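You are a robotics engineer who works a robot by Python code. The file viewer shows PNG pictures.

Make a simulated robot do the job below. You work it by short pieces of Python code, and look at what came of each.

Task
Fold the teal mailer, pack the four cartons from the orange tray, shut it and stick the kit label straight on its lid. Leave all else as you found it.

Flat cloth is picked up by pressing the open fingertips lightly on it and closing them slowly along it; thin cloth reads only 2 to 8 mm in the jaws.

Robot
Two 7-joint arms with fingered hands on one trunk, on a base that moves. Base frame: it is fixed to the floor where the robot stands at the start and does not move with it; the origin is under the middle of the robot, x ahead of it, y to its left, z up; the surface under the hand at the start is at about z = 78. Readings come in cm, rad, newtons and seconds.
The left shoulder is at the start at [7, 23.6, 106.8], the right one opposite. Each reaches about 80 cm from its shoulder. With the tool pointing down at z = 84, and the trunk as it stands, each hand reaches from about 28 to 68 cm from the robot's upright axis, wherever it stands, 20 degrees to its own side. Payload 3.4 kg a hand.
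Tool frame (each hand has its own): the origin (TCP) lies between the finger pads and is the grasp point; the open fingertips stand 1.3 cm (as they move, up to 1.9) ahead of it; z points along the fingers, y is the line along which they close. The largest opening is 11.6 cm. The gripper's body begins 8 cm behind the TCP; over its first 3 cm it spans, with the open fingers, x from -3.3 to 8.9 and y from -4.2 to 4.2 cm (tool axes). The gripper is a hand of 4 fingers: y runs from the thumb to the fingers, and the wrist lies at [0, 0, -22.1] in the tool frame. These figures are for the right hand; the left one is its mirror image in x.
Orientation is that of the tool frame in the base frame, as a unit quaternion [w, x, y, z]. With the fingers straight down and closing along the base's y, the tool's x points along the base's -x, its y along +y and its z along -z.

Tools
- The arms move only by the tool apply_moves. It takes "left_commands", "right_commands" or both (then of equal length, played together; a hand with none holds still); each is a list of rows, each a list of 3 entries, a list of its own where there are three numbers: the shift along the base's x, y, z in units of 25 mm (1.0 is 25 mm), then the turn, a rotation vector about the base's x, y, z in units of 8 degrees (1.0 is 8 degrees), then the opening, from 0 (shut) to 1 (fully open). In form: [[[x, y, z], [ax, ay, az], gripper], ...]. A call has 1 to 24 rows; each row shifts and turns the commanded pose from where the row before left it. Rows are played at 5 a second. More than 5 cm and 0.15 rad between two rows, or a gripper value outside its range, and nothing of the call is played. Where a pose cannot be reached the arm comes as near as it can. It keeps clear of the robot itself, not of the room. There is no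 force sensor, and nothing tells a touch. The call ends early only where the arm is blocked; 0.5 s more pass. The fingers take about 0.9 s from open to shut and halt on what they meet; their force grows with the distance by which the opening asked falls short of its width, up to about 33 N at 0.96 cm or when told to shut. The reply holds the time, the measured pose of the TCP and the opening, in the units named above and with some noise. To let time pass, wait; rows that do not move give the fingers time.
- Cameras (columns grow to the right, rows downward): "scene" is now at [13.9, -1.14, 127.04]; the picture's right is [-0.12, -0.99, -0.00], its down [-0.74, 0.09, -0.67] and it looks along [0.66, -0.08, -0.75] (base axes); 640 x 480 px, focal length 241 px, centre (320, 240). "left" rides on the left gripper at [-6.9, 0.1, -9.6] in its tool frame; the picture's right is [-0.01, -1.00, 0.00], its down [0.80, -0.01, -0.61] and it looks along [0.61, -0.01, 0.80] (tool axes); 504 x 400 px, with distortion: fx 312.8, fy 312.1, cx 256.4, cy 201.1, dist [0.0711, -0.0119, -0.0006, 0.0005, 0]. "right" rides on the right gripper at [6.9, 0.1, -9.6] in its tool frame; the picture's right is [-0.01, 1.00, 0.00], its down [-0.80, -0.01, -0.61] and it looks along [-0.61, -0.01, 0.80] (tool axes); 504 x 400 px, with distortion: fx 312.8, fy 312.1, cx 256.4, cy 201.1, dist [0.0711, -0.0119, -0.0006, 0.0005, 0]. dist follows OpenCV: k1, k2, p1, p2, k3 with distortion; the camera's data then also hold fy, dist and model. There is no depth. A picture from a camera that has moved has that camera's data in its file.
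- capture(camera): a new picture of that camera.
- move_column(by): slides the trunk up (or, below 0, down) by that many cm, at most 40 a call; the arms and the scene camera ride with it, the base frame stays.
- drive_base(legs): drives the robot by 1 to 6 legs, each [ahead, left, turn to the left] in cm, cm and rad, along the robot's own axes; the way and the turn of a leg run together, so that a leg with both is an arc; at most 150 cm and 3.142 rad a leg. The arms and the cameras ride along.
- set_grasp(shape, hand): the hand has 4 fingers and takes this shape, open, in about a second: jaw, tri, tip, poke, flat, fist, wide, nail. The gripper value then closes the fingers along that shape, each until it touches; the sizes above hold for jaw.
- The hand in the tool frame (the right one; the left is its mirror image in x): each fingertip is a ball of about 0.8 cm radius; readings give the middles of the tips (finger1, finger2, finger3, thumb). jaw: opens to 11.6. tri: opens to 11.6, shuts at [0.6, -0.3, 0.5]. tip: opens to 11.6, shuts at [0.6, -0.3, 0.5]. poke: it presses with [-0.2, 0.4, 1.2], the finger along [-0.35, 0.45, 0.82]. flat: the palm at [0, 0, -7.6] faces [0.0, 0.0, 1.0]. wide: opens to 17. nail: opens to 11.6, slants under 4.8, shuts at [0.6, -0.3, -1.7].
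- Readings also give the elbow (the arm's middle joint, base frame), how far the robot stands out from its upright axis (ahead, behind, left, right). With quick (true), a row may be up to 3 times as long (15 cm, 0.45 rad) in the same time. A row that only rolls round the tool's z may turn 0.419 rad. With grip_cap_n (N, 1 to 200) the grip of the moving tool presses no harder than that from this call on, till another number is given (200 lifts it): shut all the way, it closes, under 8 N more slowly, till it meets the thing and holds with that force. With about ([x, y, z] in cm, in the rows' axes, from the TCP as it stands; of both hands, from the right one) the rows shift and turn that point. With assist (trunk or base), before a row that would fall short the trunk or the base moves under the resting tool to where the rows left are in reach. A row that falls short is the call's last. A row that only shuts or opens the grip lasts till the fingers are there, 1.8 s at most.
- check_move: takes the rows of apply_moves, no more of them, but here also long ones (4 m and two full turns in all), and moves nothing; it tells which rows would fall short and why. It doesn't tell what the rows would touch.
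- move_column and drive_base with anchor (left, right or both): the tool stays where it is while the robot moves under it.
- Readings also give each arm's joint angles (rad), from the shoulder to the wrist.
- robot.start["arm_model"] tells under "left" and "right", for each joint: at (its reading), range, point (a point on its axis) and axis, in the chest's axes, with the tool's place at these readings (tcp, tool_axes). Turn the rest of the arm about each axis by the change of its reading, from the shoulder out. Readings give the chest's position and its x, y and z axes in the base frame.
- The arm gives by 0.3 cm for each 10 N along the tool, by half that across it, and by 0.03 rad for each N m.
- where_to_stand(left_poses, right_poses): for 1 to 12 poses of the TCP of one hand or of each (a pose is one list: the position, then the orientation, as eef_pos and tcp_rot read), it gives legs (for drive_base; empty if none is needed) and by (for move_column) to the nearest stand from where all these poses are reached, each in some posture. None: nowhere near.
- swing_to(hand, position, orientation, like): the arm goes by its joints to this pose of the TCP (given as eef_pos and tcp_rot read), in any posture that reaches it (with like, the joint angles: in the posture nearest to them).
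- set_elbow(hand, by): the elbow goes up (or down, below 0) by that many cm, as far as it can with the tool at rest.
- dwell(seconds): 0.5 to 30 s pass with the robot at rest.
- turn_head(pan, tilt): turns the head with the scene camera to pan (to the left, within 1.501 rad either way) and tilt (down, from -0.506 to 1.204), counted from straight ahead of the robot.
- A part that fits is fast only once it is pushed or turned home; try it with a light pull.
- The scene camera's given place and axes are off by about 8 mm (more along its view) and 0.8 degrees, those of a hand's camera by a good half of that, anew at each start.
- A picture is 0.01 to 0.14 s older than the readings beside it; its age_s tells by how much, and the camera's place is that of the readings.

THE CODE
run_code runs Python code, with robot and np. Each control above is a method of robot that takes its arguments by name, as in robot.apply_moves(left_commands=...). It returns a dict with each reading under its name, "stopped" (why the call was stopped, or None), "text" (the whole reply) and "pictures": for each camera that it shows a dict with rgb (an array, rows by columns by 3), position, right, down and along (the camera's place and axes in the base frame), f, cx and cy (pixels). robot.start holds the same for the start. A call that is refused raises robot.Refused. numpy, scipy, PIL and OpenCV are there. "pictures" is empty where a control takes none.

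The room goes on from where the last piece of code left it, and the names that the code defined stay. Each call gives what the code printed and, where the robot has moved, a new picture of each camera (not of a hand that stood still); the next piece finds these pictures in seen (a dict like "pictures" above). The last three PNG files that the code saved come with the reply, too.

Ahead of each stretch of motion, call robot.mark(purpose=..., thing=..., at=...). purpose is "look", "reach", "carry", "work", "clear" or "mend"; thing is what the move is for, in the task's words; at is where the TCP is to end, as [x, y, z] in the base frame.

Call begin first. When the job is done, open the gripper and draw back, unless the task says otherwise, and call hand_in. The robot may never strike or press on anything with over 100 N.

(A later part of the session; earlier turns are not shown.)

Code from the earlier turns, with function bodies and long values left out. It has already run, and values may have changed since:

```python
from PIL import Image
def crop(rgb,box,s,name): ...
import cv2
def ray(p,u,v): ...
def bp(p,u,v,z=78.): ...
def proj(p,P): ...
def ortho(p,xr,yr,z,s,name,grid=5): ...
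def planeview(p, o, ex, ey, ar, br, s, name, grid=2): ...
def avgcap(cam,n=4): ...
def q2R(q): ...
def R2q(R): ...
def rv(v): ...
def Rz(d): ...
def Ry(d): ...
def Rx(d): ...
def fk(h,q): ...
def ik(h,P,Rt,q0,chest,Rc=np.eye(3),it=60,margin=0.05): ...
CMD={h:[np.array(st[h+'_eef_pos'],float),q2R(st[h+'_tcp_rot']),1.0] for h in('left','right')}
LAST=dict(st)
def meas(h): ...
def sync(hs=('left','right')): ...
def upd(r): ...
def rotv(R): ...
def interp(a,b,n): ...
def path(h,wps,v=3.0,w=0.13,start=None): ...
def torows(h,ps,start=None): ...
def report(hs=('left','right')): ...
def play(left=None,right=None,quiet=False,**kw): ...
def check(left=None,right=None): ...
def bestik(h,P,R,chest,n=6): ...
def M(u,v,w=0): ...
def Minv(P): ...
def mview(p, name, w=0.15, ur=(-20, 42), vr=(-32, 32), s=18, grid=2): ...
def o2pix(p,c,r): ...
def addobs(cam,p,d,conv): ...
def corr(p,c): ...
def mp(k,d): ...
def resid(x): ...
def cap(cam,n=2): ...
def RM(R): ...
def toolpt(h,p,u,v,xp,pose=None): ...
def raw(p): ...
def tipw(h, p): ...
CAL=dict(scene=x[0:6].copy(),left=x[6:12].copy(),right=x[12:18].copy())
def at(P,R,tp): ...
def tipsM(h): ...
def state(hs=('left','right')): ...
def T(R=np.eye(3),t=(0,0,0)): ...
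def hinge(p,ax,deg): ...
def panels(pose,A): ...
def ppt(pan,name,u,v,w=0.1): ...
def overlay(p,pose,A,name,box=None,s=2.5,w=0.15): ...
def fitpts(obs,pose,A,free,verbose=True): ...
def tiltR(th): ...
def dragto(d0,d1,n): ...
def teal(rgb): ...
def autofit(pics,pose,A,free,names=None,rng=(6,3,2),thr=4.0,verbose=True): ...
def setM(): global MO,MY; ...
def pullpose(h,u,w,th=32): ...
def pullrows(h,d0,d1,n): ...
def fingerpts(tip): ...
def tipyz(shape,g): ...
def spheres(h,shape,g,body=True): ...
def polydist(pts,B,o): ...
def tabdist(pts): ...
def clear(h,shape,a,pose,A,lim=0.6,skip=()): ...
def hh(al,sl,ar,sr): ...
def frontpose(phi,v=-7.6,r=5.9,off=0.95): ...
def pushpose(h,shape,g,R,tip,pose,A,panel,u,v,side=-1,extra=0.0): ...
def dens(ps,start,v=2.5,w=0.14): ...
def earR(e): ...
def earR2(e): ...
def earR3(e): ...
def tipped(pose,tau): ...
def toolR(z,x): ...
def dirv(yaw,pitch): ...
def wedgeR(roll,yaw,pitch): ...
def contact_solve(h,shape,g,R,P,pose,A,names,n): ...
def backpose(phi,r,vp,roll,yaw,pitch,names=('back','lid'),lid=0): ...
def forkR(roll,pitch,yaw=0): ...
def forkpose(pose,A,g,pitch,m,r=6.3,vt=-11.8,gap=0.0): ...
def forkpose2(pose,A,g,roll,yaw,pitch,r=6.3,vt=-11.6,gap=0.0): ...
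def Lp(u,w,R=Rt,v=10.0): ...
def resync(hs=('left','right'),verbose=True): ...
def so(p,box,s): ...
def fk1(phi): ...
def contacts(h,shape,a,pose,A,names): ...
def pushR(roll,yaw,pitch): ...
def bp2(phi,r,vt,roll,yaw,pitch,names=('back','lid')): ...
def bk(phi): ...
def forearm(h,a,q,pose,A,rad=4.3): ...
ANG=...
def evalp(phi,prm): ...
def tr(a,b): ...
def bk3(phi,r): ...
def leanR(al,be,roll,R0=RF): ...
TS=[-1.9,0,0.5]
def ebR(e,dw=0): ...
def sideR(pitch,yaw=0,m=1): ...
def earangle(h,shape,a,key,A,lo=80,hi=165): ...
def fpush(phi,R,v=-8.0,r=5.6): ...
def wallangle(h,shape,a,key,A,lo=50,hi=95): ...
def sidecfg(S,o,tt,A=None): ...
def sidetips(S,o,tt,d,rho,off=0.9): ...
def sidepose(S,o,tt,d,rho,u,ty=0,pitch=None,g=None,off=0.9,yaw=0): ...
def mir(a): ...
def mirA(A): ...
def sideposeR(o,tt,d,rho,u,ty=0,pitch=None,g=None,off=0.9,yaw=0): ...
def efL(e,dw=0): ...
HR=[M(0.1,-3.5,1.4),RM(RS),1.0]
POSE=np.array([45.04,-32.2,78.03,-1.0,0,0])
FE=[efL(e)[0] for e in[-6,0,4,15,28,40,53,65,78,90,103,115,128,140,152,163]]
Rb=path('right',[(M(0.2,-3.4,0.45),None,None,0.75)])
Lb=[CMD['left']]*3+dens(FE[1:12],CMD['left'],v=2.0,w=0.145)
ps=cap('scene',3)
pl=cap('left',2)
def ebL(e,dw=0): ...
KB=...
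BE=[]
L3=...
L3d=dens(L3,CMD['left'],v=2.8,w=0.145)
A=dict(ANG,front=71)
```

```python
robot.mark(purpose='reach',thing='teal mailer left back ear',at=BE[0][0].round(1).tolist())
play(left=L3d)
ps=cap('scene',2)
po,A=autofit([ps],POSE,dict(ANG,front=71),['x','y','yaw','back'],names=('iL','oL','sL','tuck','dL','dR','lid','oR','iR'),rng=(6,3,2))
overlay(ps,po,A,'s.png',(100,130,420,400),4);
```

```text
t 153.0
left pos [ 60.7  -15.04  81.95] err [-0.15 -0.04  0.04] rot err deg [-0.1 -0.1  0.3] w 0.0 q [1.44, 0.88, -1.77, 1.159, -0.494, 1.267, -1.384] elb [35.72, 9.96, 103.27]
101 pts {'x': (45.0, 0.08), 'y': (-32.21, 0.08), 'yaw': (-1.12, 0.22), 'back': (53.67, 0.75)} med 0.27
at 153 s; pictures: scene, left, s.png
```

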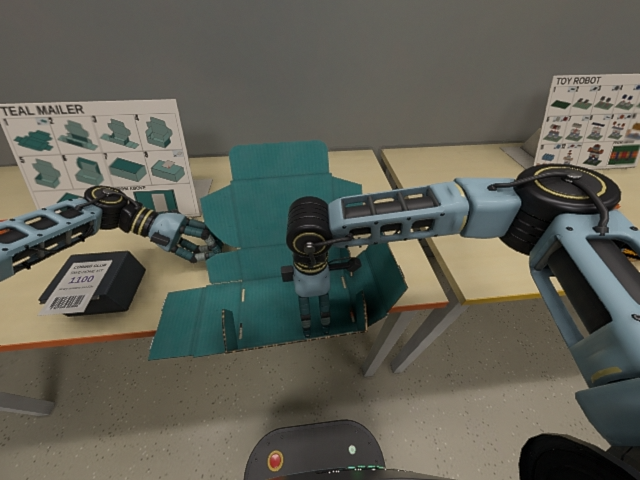

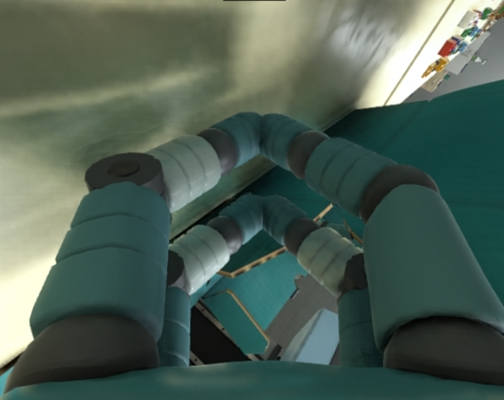

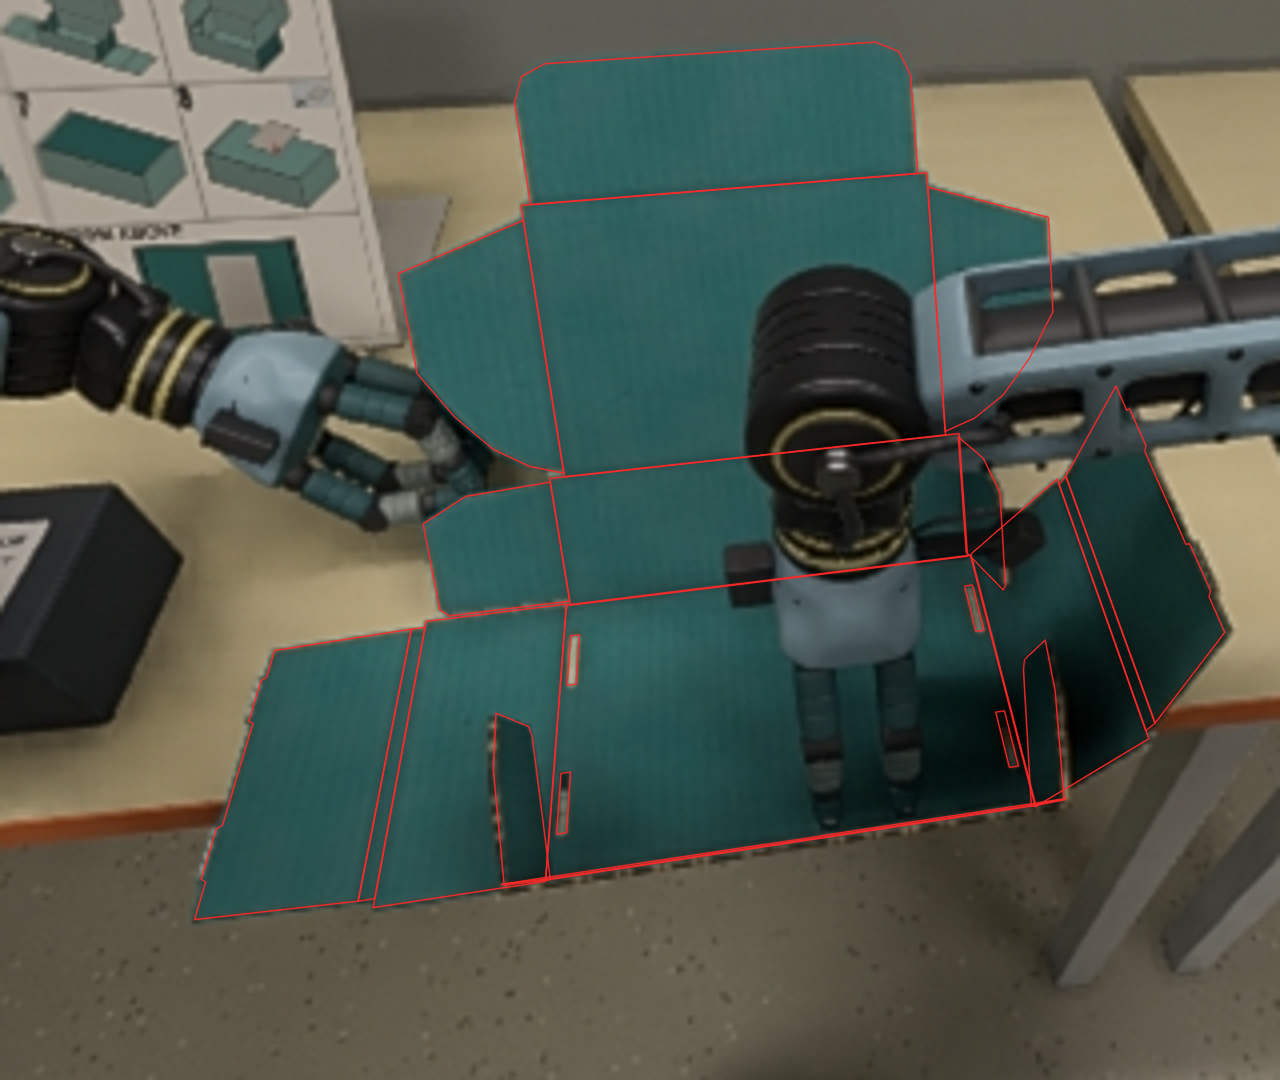

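```python
robot.mark(purpose='work',thing='teal mailer left back ear',at=BE[11][0].round(1).tolist())
play(left=dens(BE[1:12],CMD['left'],v=2.0,w=0.145)); state()
ps=cap('scene',3); pl=cap('left',2); pr=cap('right',2)
A=ebL(115)[1]
po,A=autofit([ps],POSE,A,['x','y','yaw','back'],names=('iL','oL','sL','tuck','dL','dR','lid','oR','iR'),rng=(6,3,2))
overlay(ps,po,A,'s.png',(140,130,420,400),4)
overlay(pl,po,A,'l.png',None,2);
```

```text
t 157.6
left pos [ 47.87 -19.89  81.22] err [-0.14 -0.09  0.16] rot err deg [ 0.5 -0.1  0.1] w 0.0 q [1.899, 1.0, -2.103, 2.086, -1.292, 0.96, 1.255] elb [32.81, 12.52, 110.74]
left tcpM [ 2.61 12.36  3.19] tips tool [[-1.89, 0.67, 0.42], [1.84, 0.38, 0.39], [1.84, -0.49, 0.37], [-1.85, -0.27, 0.35]] 
   tipsM [[1.42, 13.72, 2.24], [2.77, 10.47, 3.51], [3.6, 10.7, 3.41], [2.33, 13.95, 2.2]]
right tcpM [ 0.01 -3.52  1.36] tips tool [[1.94, 6.55, 0.47], [-1.9, 6.62, 0.48], [-1.83, -6.6, 0.5], [1.89, -6.54, 0.48]] 
   tipsM [[-6.53, -5.47, 0.87], [-6.61, -1.63, 0.88], [6.61, -1.68, 0.88], [6.56, -5.4, 0.88]]
97 pts {'x': (44.93, 0.08), 'y': (-32.16, 0.07), 'yaw': (-1.27, 0.21), 'back': (75.7, 0.42)} med 0.25
at 158 s; pictures: scene, left, s.png, l.png
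```

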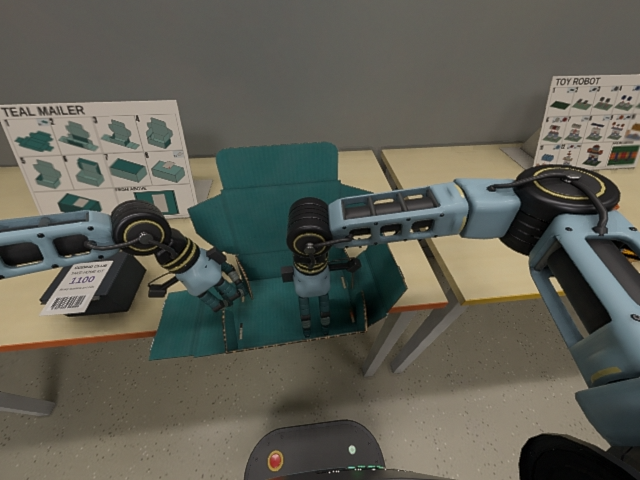

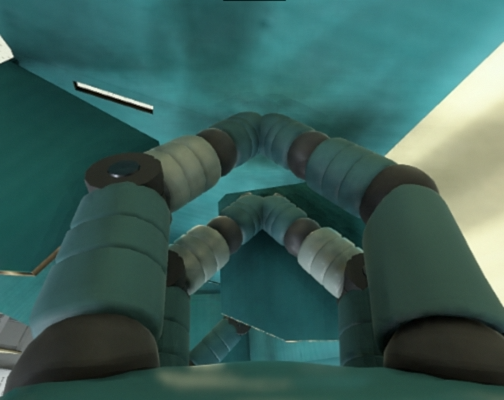

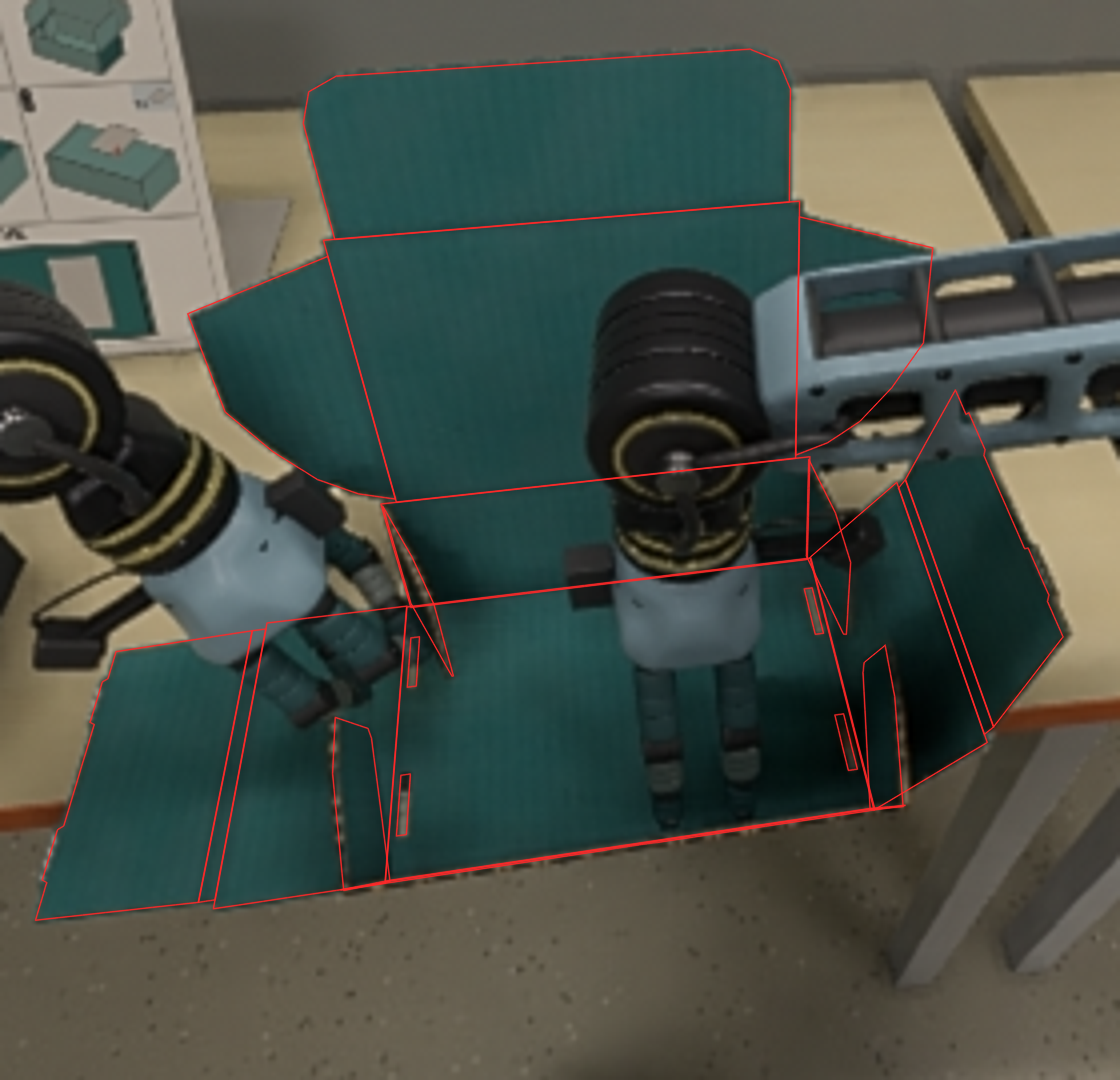

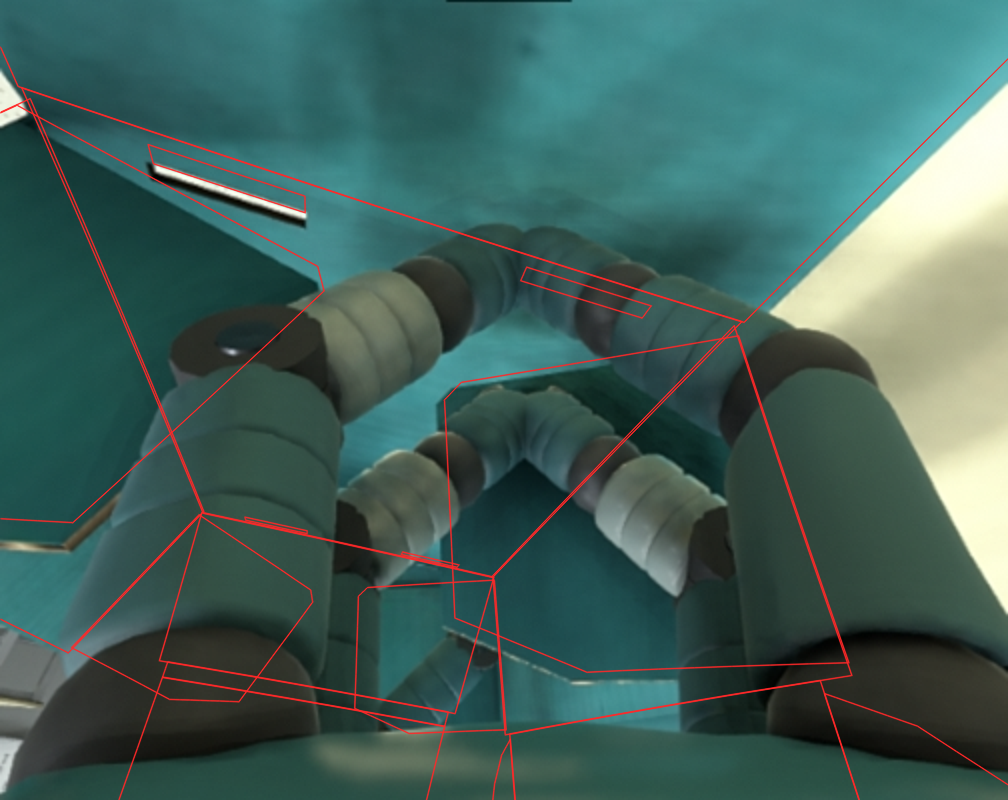

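```python
PL1=(pl,po.copy(),dict(A))
robot.mark(purpose='work',thing='teal mailer left back ear',at=BE[-1][0].round(1).tolist())
play(left=dens(BE[12:],CMD['left'],v=2.0,w=0.145)); state(('left',))
ps=cap('scene',4); pl=cap('left',3); pr=cap('right',2)
A=ebL(163)[1]
po,A=autofit([ps],POSE,A,['x','y','yaw','back'],names=('iL','oL','sL','tuck','dL','dR','lid','oR','iR'),rng=(6,3,2))
overlay(ps,po,A,'s.png',(140,130,420,400),4)
overlay(pl,po,A,'l.png',None,2); print(CAL)
```

```text
t 160.2
left pos [ 48.88 -24.8   80.37] err [-0.18  0.04 -0.01] rot err deg [ 0.3  0.3 -0.2] w 0.0 q [1.993, 0.593, -2.166, 2.019, -1.426, 0.991, 2.522] elb [38.65, 3.9, 115.14]
left tcpM [3.71 7.47 2.34] tips tool [[-1.89, 0.67, 0.42], [1.84, 0.38, 0.39], [1.84, -0.49, 0.37], [-1.85, -0.27, 0.35]] 
   tipsM [[1.74, 7.51, 1.79], [5.28, 6.38, 2.18], [5.62, 7.18, 2.12], [2.13, 8.37, 1.78]]
87 pts {'x': (44.99, 0.08), 'y': (-32.22, 0.08), 'yaw': (-1.1, 0.21), 'back': (66.98, 0.79)} med 0.29
{'scene': array([ 0.164,  0.152,  0.167, -0.005, -0.002, -0.011]), 'left': array([-0.244,  0.488, -0.344, -0.001, -0.001, -0.005]), 'right': array([-0.067,  0.147, -0.082,  0.002,  0.01 ,  0.006])}
at 160 s; pictures: scene, left, s.png, l.png
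```

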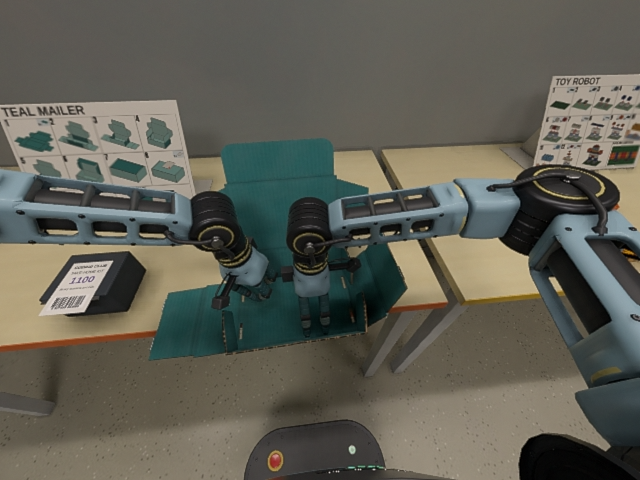

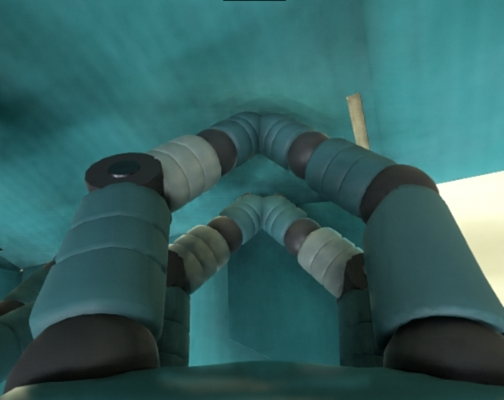

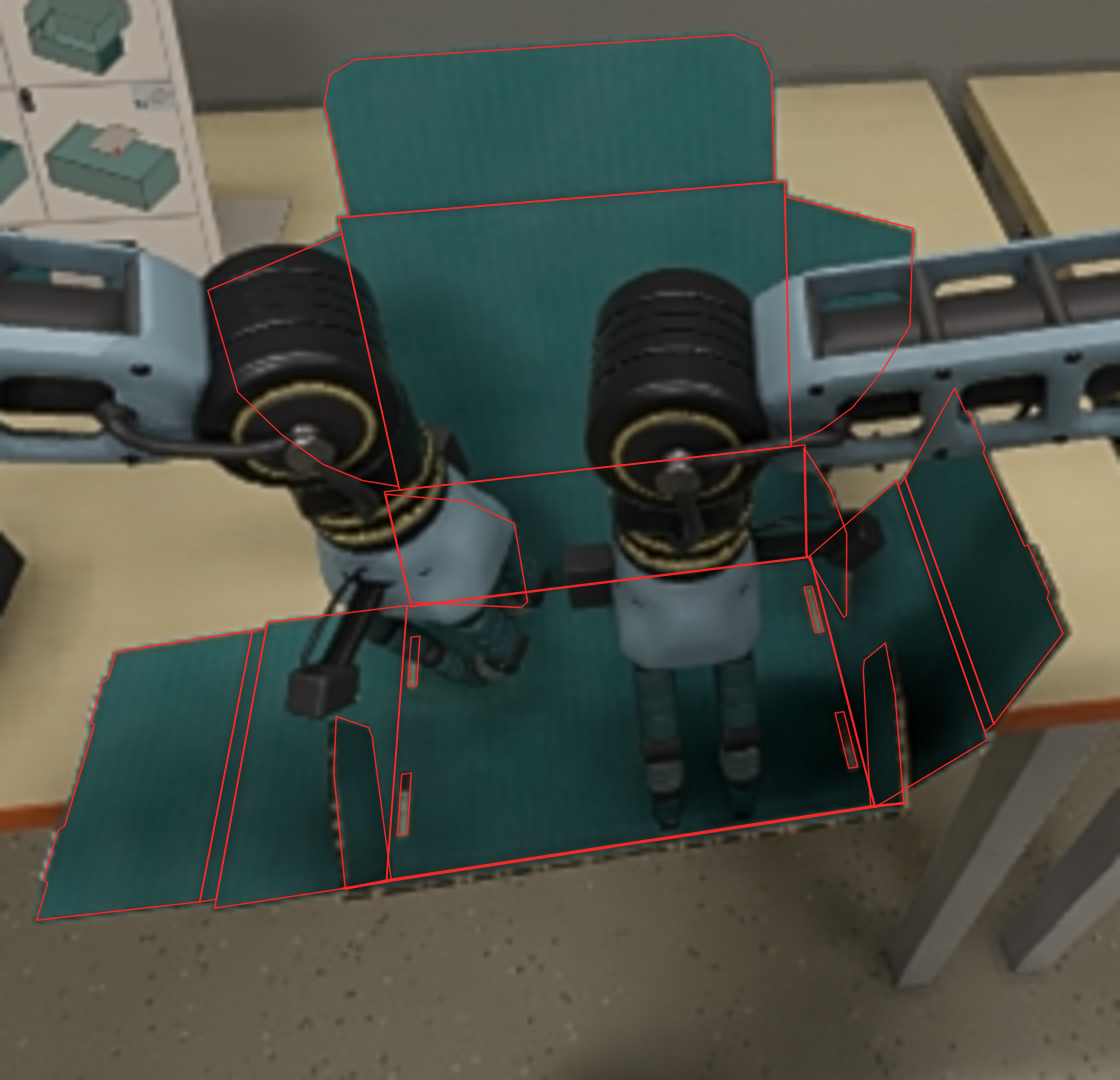

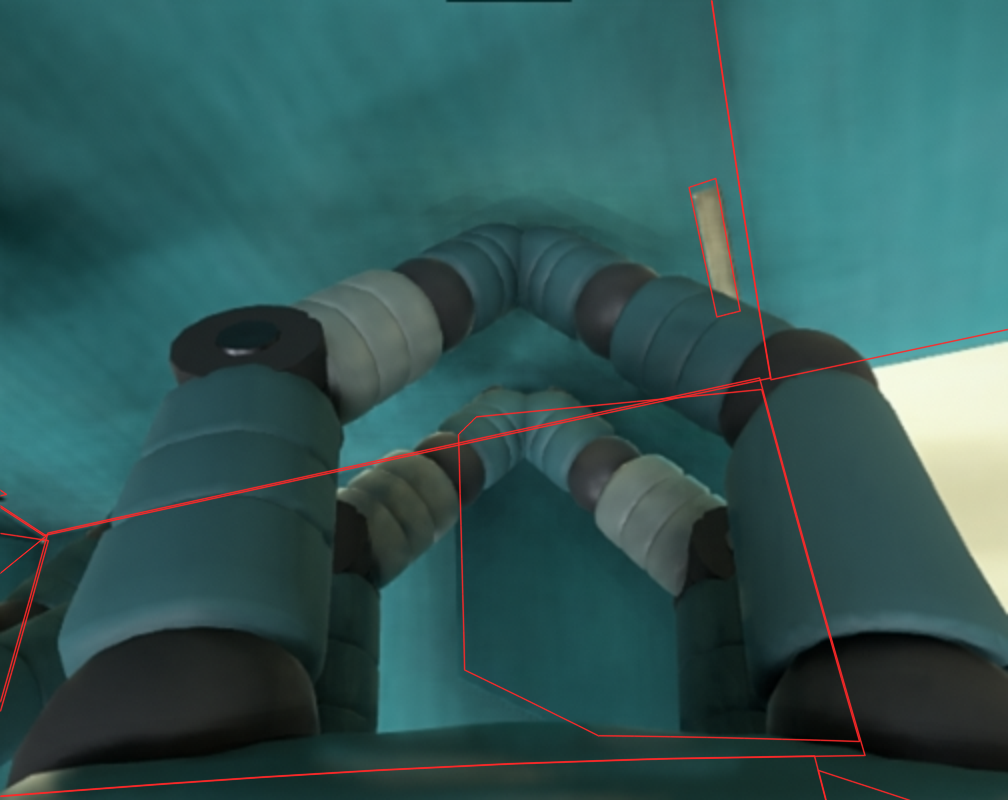

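```python
POSE=np.array([44.98,-32.2,78.03,-1.12,0,0]); setM()
ANG.update(front=66,back=67,ebL=84,efL=82)
RN=leanR(0,0,180)
L4=[mir(a) for a in [[M(2.5,-9.0,2.6),leanR(10,2,160),0],[M(1.9,-11.0,3.2),leanR(14,0,160),0],[M(1.5,-12.9,4.4),leanR(17,0,162),0],[M(1.0,-13.9,6.6),leanR(14,0,168),0],[M(0.4,-13.6,8.9),leanR(8,0,175),0.08],[M(0.0,-12.7,9.2),leanR(2,0,180),0.28],[M(0,-12.4,7.0),RN,0.32],[M(0,-12.4,4.4),RN,0.32]]]
L4d=dens(L4,CMD['left'],v=2.8,w=0.145)
for a in L4d: print(Minv(a[0]).round(1),earangle('left','jaw',a,'ebL',ANG),clear('left','jaw',a,POSE,ANG,1.2),hh(a,'jaw',HR,'jaw')[0])
check(left=L4d)
```

```text
[2.5 9.  2.6] (np.float64(143.0), 'f++_0') {'base': (0.8, 'f--_0'), 'ebL': (-1.04, 'f+-_7'), 'table': (0.99, 'f--_0')} 4.8
[ 1.9 11.   3.2] (np.float64(123.0), 'f++_2') {'ebL': (-0.82, 'f+-_2')} 6.3
[ 1.5 12.9  4.4] (np.float64(106.0), 'f++_3') {'efL': (0.09, 'f-+_0'), 'ebL': (-0.37, 'f+-_0')} 8.0
[ 1.  13.9  6.6] (np.float64(93.0), 'f++_1') {'efL': (0.65, 'f-+_0'), 'ebL': (-0.84, 'f++_0')} 8.7
[ 0.7 13.7  7.8] (np.float64(91.0), 'f++_0') {'efL': (0.75, 'f-+_0'), 'ebL': (-0.29, 'f++_0')} 8.2
[ 0.4 13.6  8.9] (80, None) {'efL': (1.01, 'f-+_0'), 'ebL': (0.41, 'f++_0')} 7.8
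[-0.  12.7  9.2] (80, None) {} 6.0
[ 0.  12.4  7. ] (np.float64(105.0), 'f++_0') {} 5.4
[ 0.  12.4  4.4] (np.float64(115.0), 'f++_1') {} 5.7
left 9 rows: every row is in reach
left fingertips at the last pose, as now bent (base frame): [[43.2, -20.3, 82.0], [47.0, -20.2, 82.0], [47.0, -19.3, 82.0], [43.2, -19.4, 82.1]]
at 160 s; pictures: scene
```

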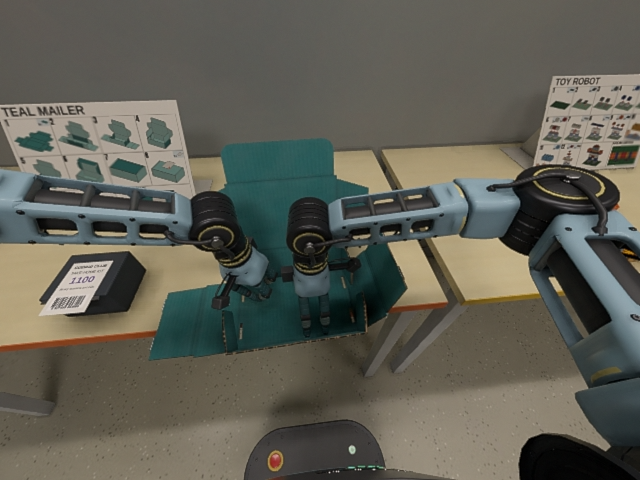

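```python
L4[2]=mir([M(1.9,-12.9,4.4),leanR(17,0,162),0]); L4[3]=mir([M(1.3,-14.0,6.6),leanR(14,0,168),0]); L4[4]=mir([M(0.4,-13.8,9.1),leanR(8,0,175),0.08])
L4d=dens(L4[:-1],CMD['left'],v=1.9,w=0.145)
robot.mark(purpose='reach',thing='teal mailer left ears',at=L4d[-1][0].round(1).tolist())
play(left=L4d); state(('left',))
ps=cap('scene',4); pl=cap('left',3); pr=cap('right',2)
po,A=autofit([ps],POSE,ANG,['x','y','yaw','back'],names=('iL','oL','sL','tuck','dL','dR','lid','oR','iR'),rng=(6,3,2))
overlay(ps,po,A,'s.png',(180,230,400,400),6)
overlay(pl,po,A,'l.png',None,2.5); Image.fromarray(pl['rgb']).resize((1260,1000),Image.BICUBIC).save('l2.png')
```

```text
t 163.3
left pos [ 45.16 -19.68  85.06] err [-0.06  0.12  0.03] rot err deg [ 0.   0.3 -0.3] w 3.47 q [2.175, 0.714, -2.189, 2.162, -1.281, 1.18, 2.861] elb [35.37, 6.58, 118.09]
left tcpM [-0.06 12.52  7.03] tips tool [[-1.85, 2.59, 0.49], [1.87, 2.54, 0.54], [1.95, -2.6, 0.52], [-1.94, -2.66, 0.49]] 
   tipsM [[-1.93, 9.94, 6.55], [1.79, 9.97, 6.48], [1.89, 15.11, 6.5], [-2.0, 15.19, 6.55]]
90 pts {'x': (45.02, 0.08), 'y': (-32.2, 0.08), 'yaw': (-1.1, 0.21), 'back': (62.68, 0.74)} med 0.26
at 163 s; pictures: scene, left, s.png, l.png, l2.png
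```

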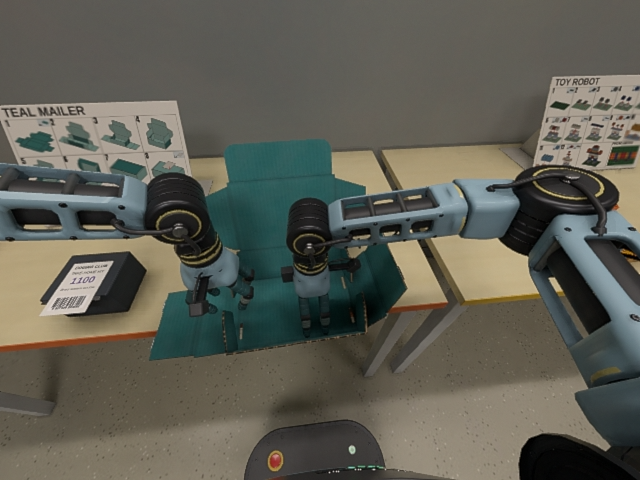

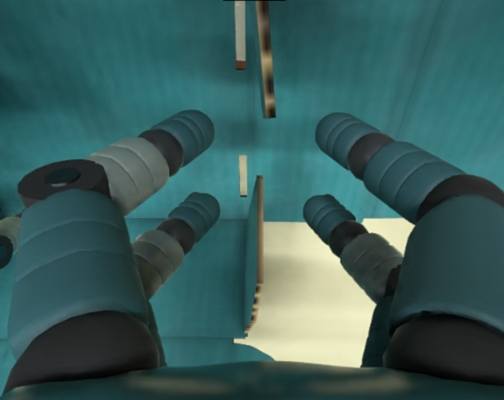

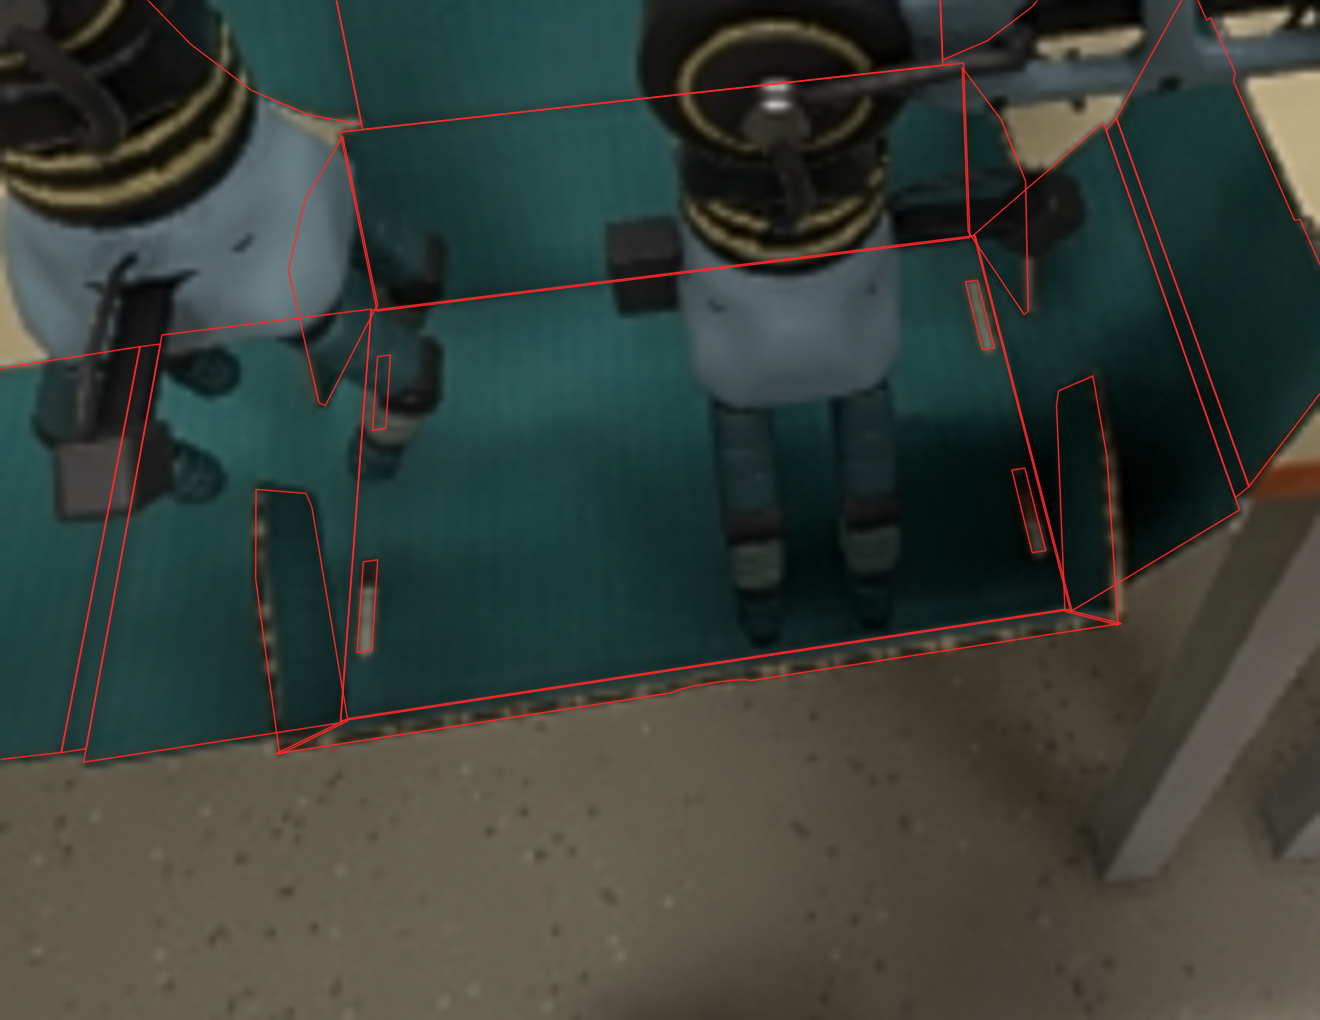

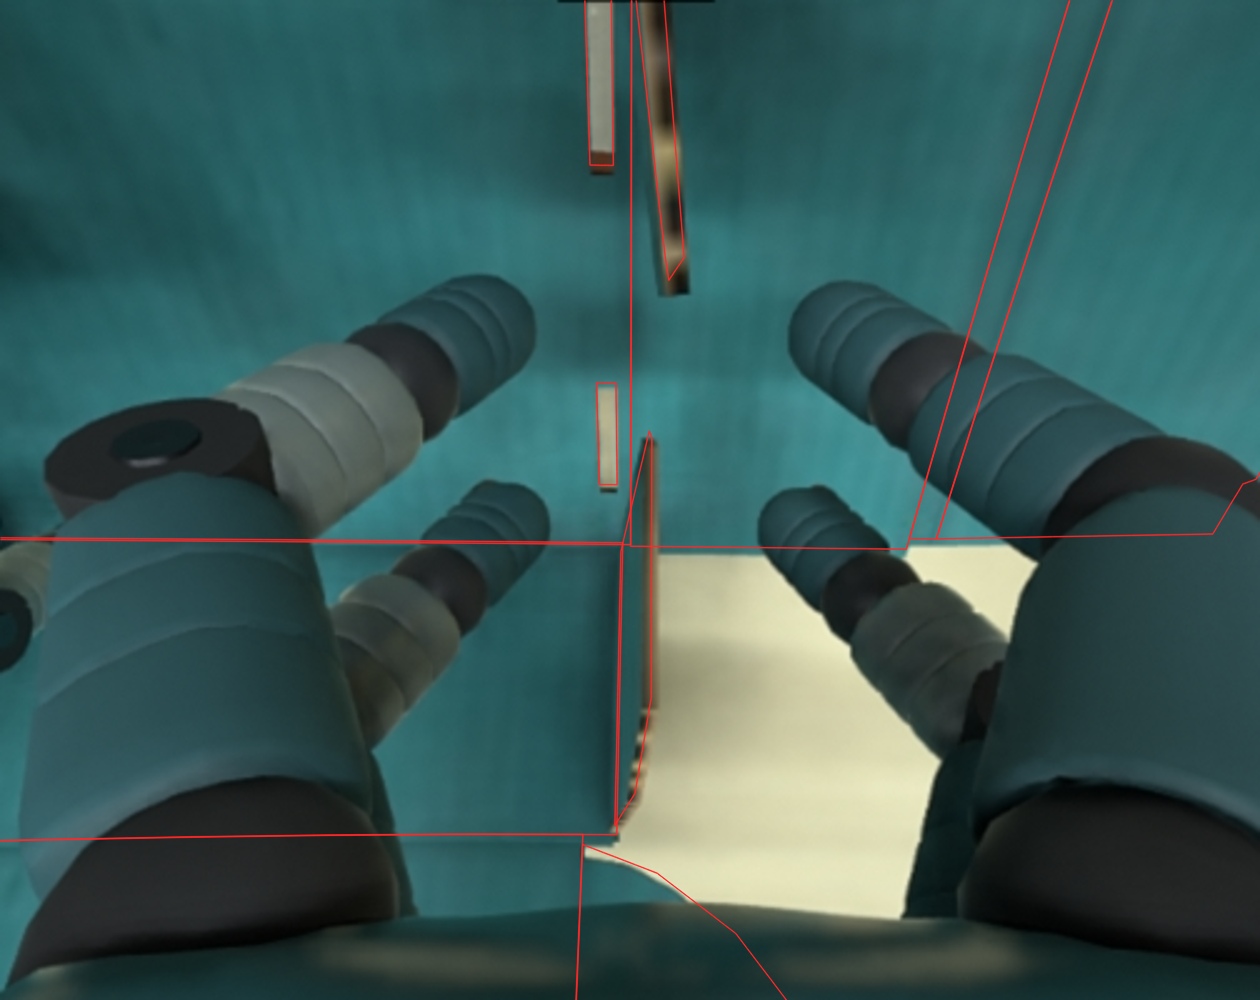

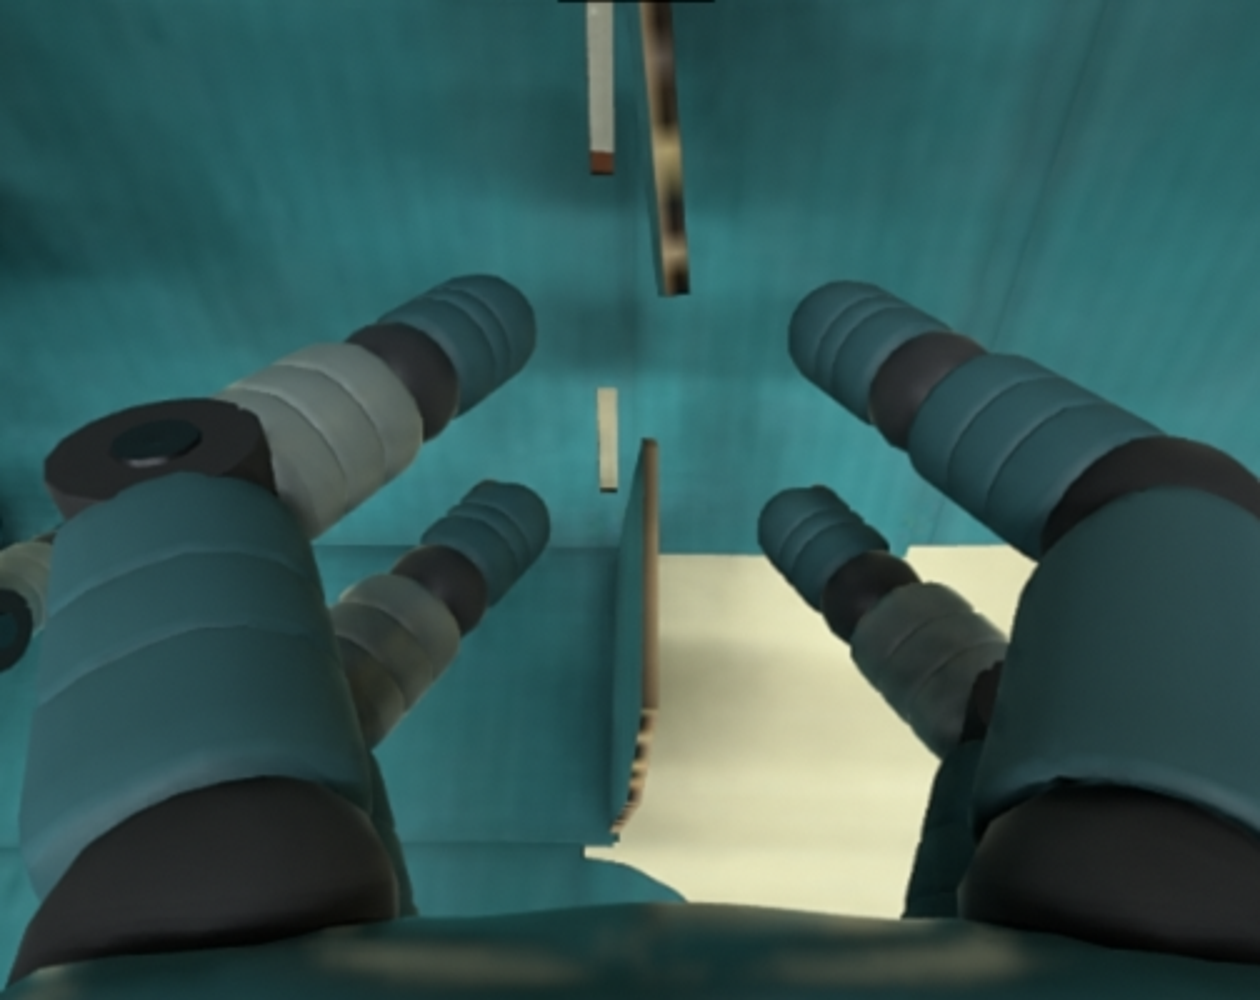

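```python
def tipsover(p,h,name,s=2.5,im=None):
    if im is None: im=np.array(Image.fromarray(p['rgb']).resize((int(504*s),int(400*s)),Image.BICUBIC))
    P,R=meas(h)
    for t in LAST[h+'_fingertips']:
        c=P+R@np.array(t); d=c-np.array(p['position']); d/=np.linalg.norm(d); e1=np.cross(d,[0.3,0.2,1]); e1/=np.linalg.norm(e1); e2=np.cross(d,e1)
        pts=proj(p,[c+0.8*(np.cos(a)*e1+np.sin(a)*e2) for a in np.linspace(0,2*np.pi,30)]); uv=(pts+0.5)*s-0.5
        cv2.polylines(im,[np.round(uv*8).astype(np.int32)],False,(255,255,0),1,cv2.LINE_AA,3)
    Image.fromarray(im).save(name)
tipsover(pl,'left','l.png')
raw=dict(pl['raw'],rgb=pl['rgb']); tipsover(raw,'left','l2.png')
```

```text
at 163 s; pictures: l.png, l2.png
```

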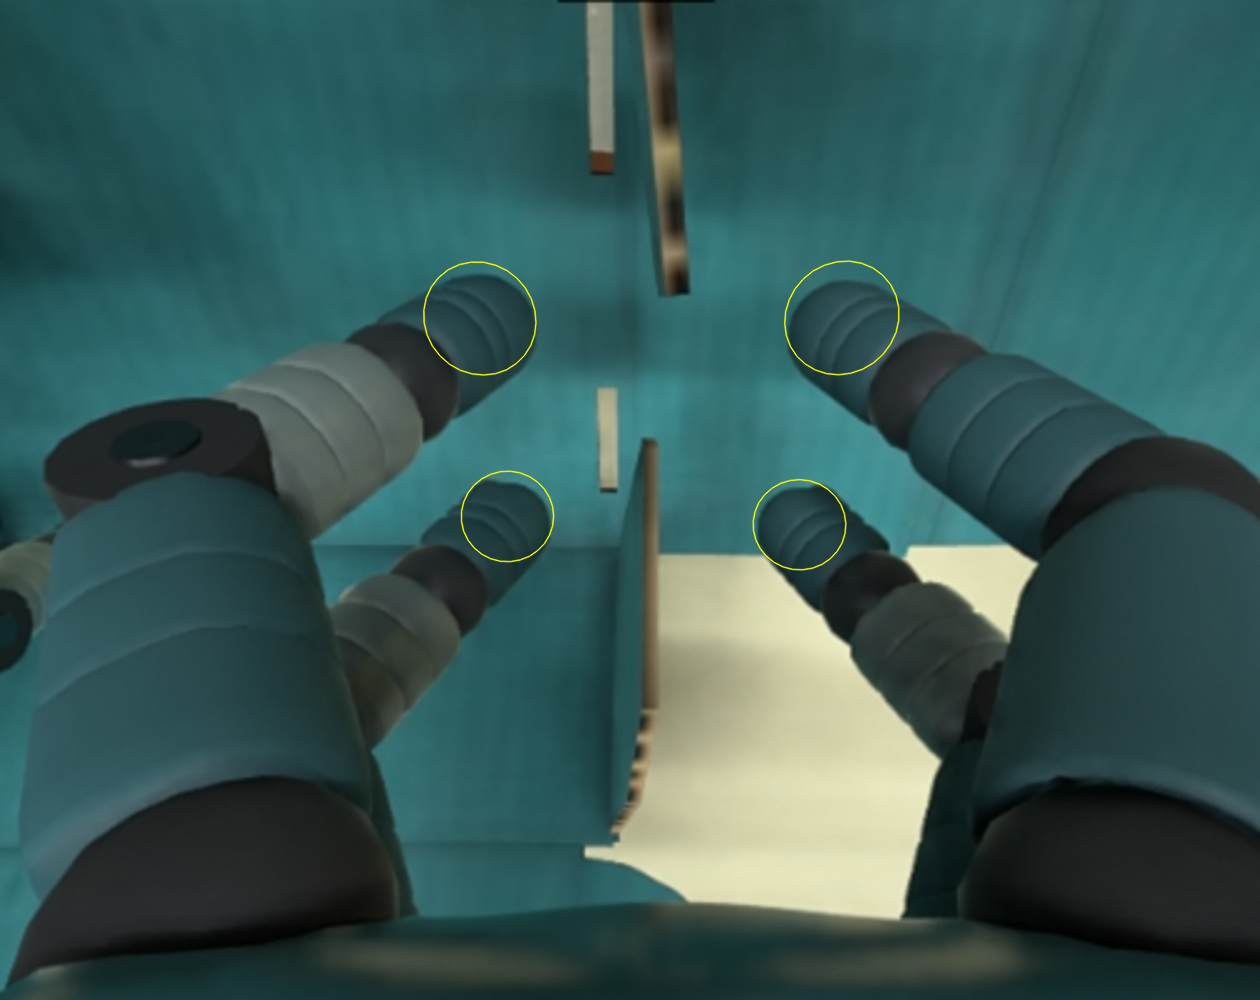

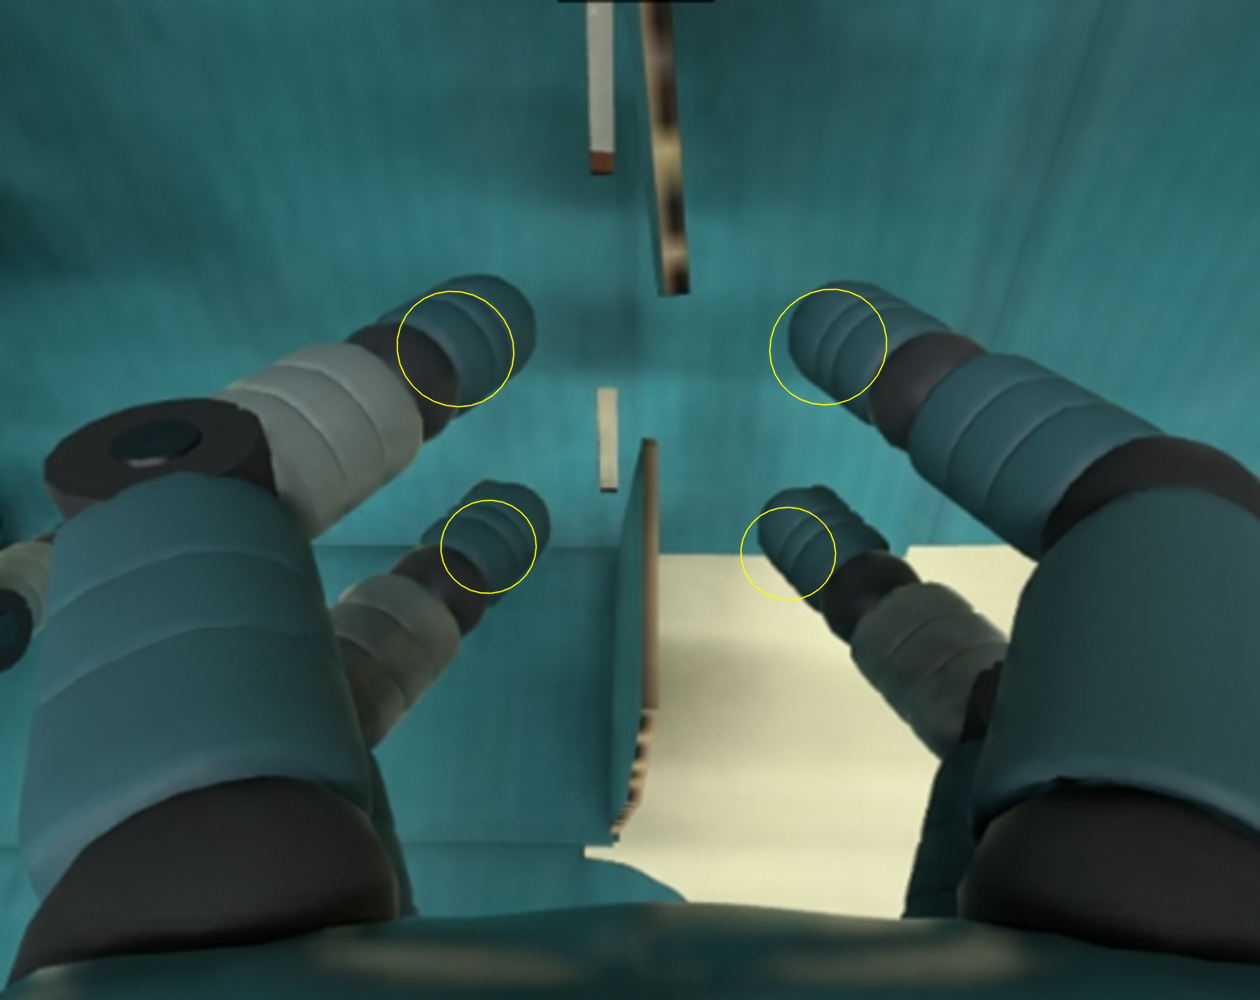

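```python
CAL['left']=CAL['left'].copy(); CAL['left'][1]=0.31
pl=dict(corr(raw,CAL['left']),raw=pl['raw'])
o=so(pl,(0,0,504,400),2.5)
obs=[o('base',-2.5,11.44,602,172),o('base',2.5,11.44,607,388),o('base',5.6,11.44,608,490),o('oL',7.78,19.93,907,554),o('efL',-8.4,19.04,674,294),o('ebL',8.4,19.04,649,438),o('ebL',13.58,19.04,648,711),o('back',15.38,11.82,617,842)]
p2,A2=fitpts(obs,po,dict(A,front=67.5),['x','y','front','back','efL','ebL'])
overlay(pl,p2,A2,'l.png',None,2.5)
pan=panels(p2,A2)
for e,sg in(('efL',-1),('ebL',1)):
    print(e,[Minv(ppt(pan,e,sg*a,b)).round(2).tolist() for a,b in((7.98,18.59),(8.4,19.04),(13.58,19.04))])
print(Minv(np.r_[p2[:2],78.03]))
```

```text
{'x': (45.02, 0.03), 'y': (-32.18, 0.03), 'front': (73.04, 199.86), 'back': (62.5, 0.45), 'efL': (81.49, 8.07), 'ebL': (84.96, 0.34)} res [ 0.2  0.3 -0.1  0.2  0.3 -0.2 -0.3 -0.1 -0.1 -0.7 -0.   3.5 -0.  -0.8  0.1 -0.1]
efL [[-1.36, 12.84, 2.3], [-1.06, 12.91, 2.83], [-2.57, 12.91, 7.79]]
ebL [[1.89, 12.44, 3.44], [1.69, 12.48, 4.02], [4.08, 12.48, 8.62]]
[0.037 0.022 0.   ]
at 163 s; pictures: l.png
```

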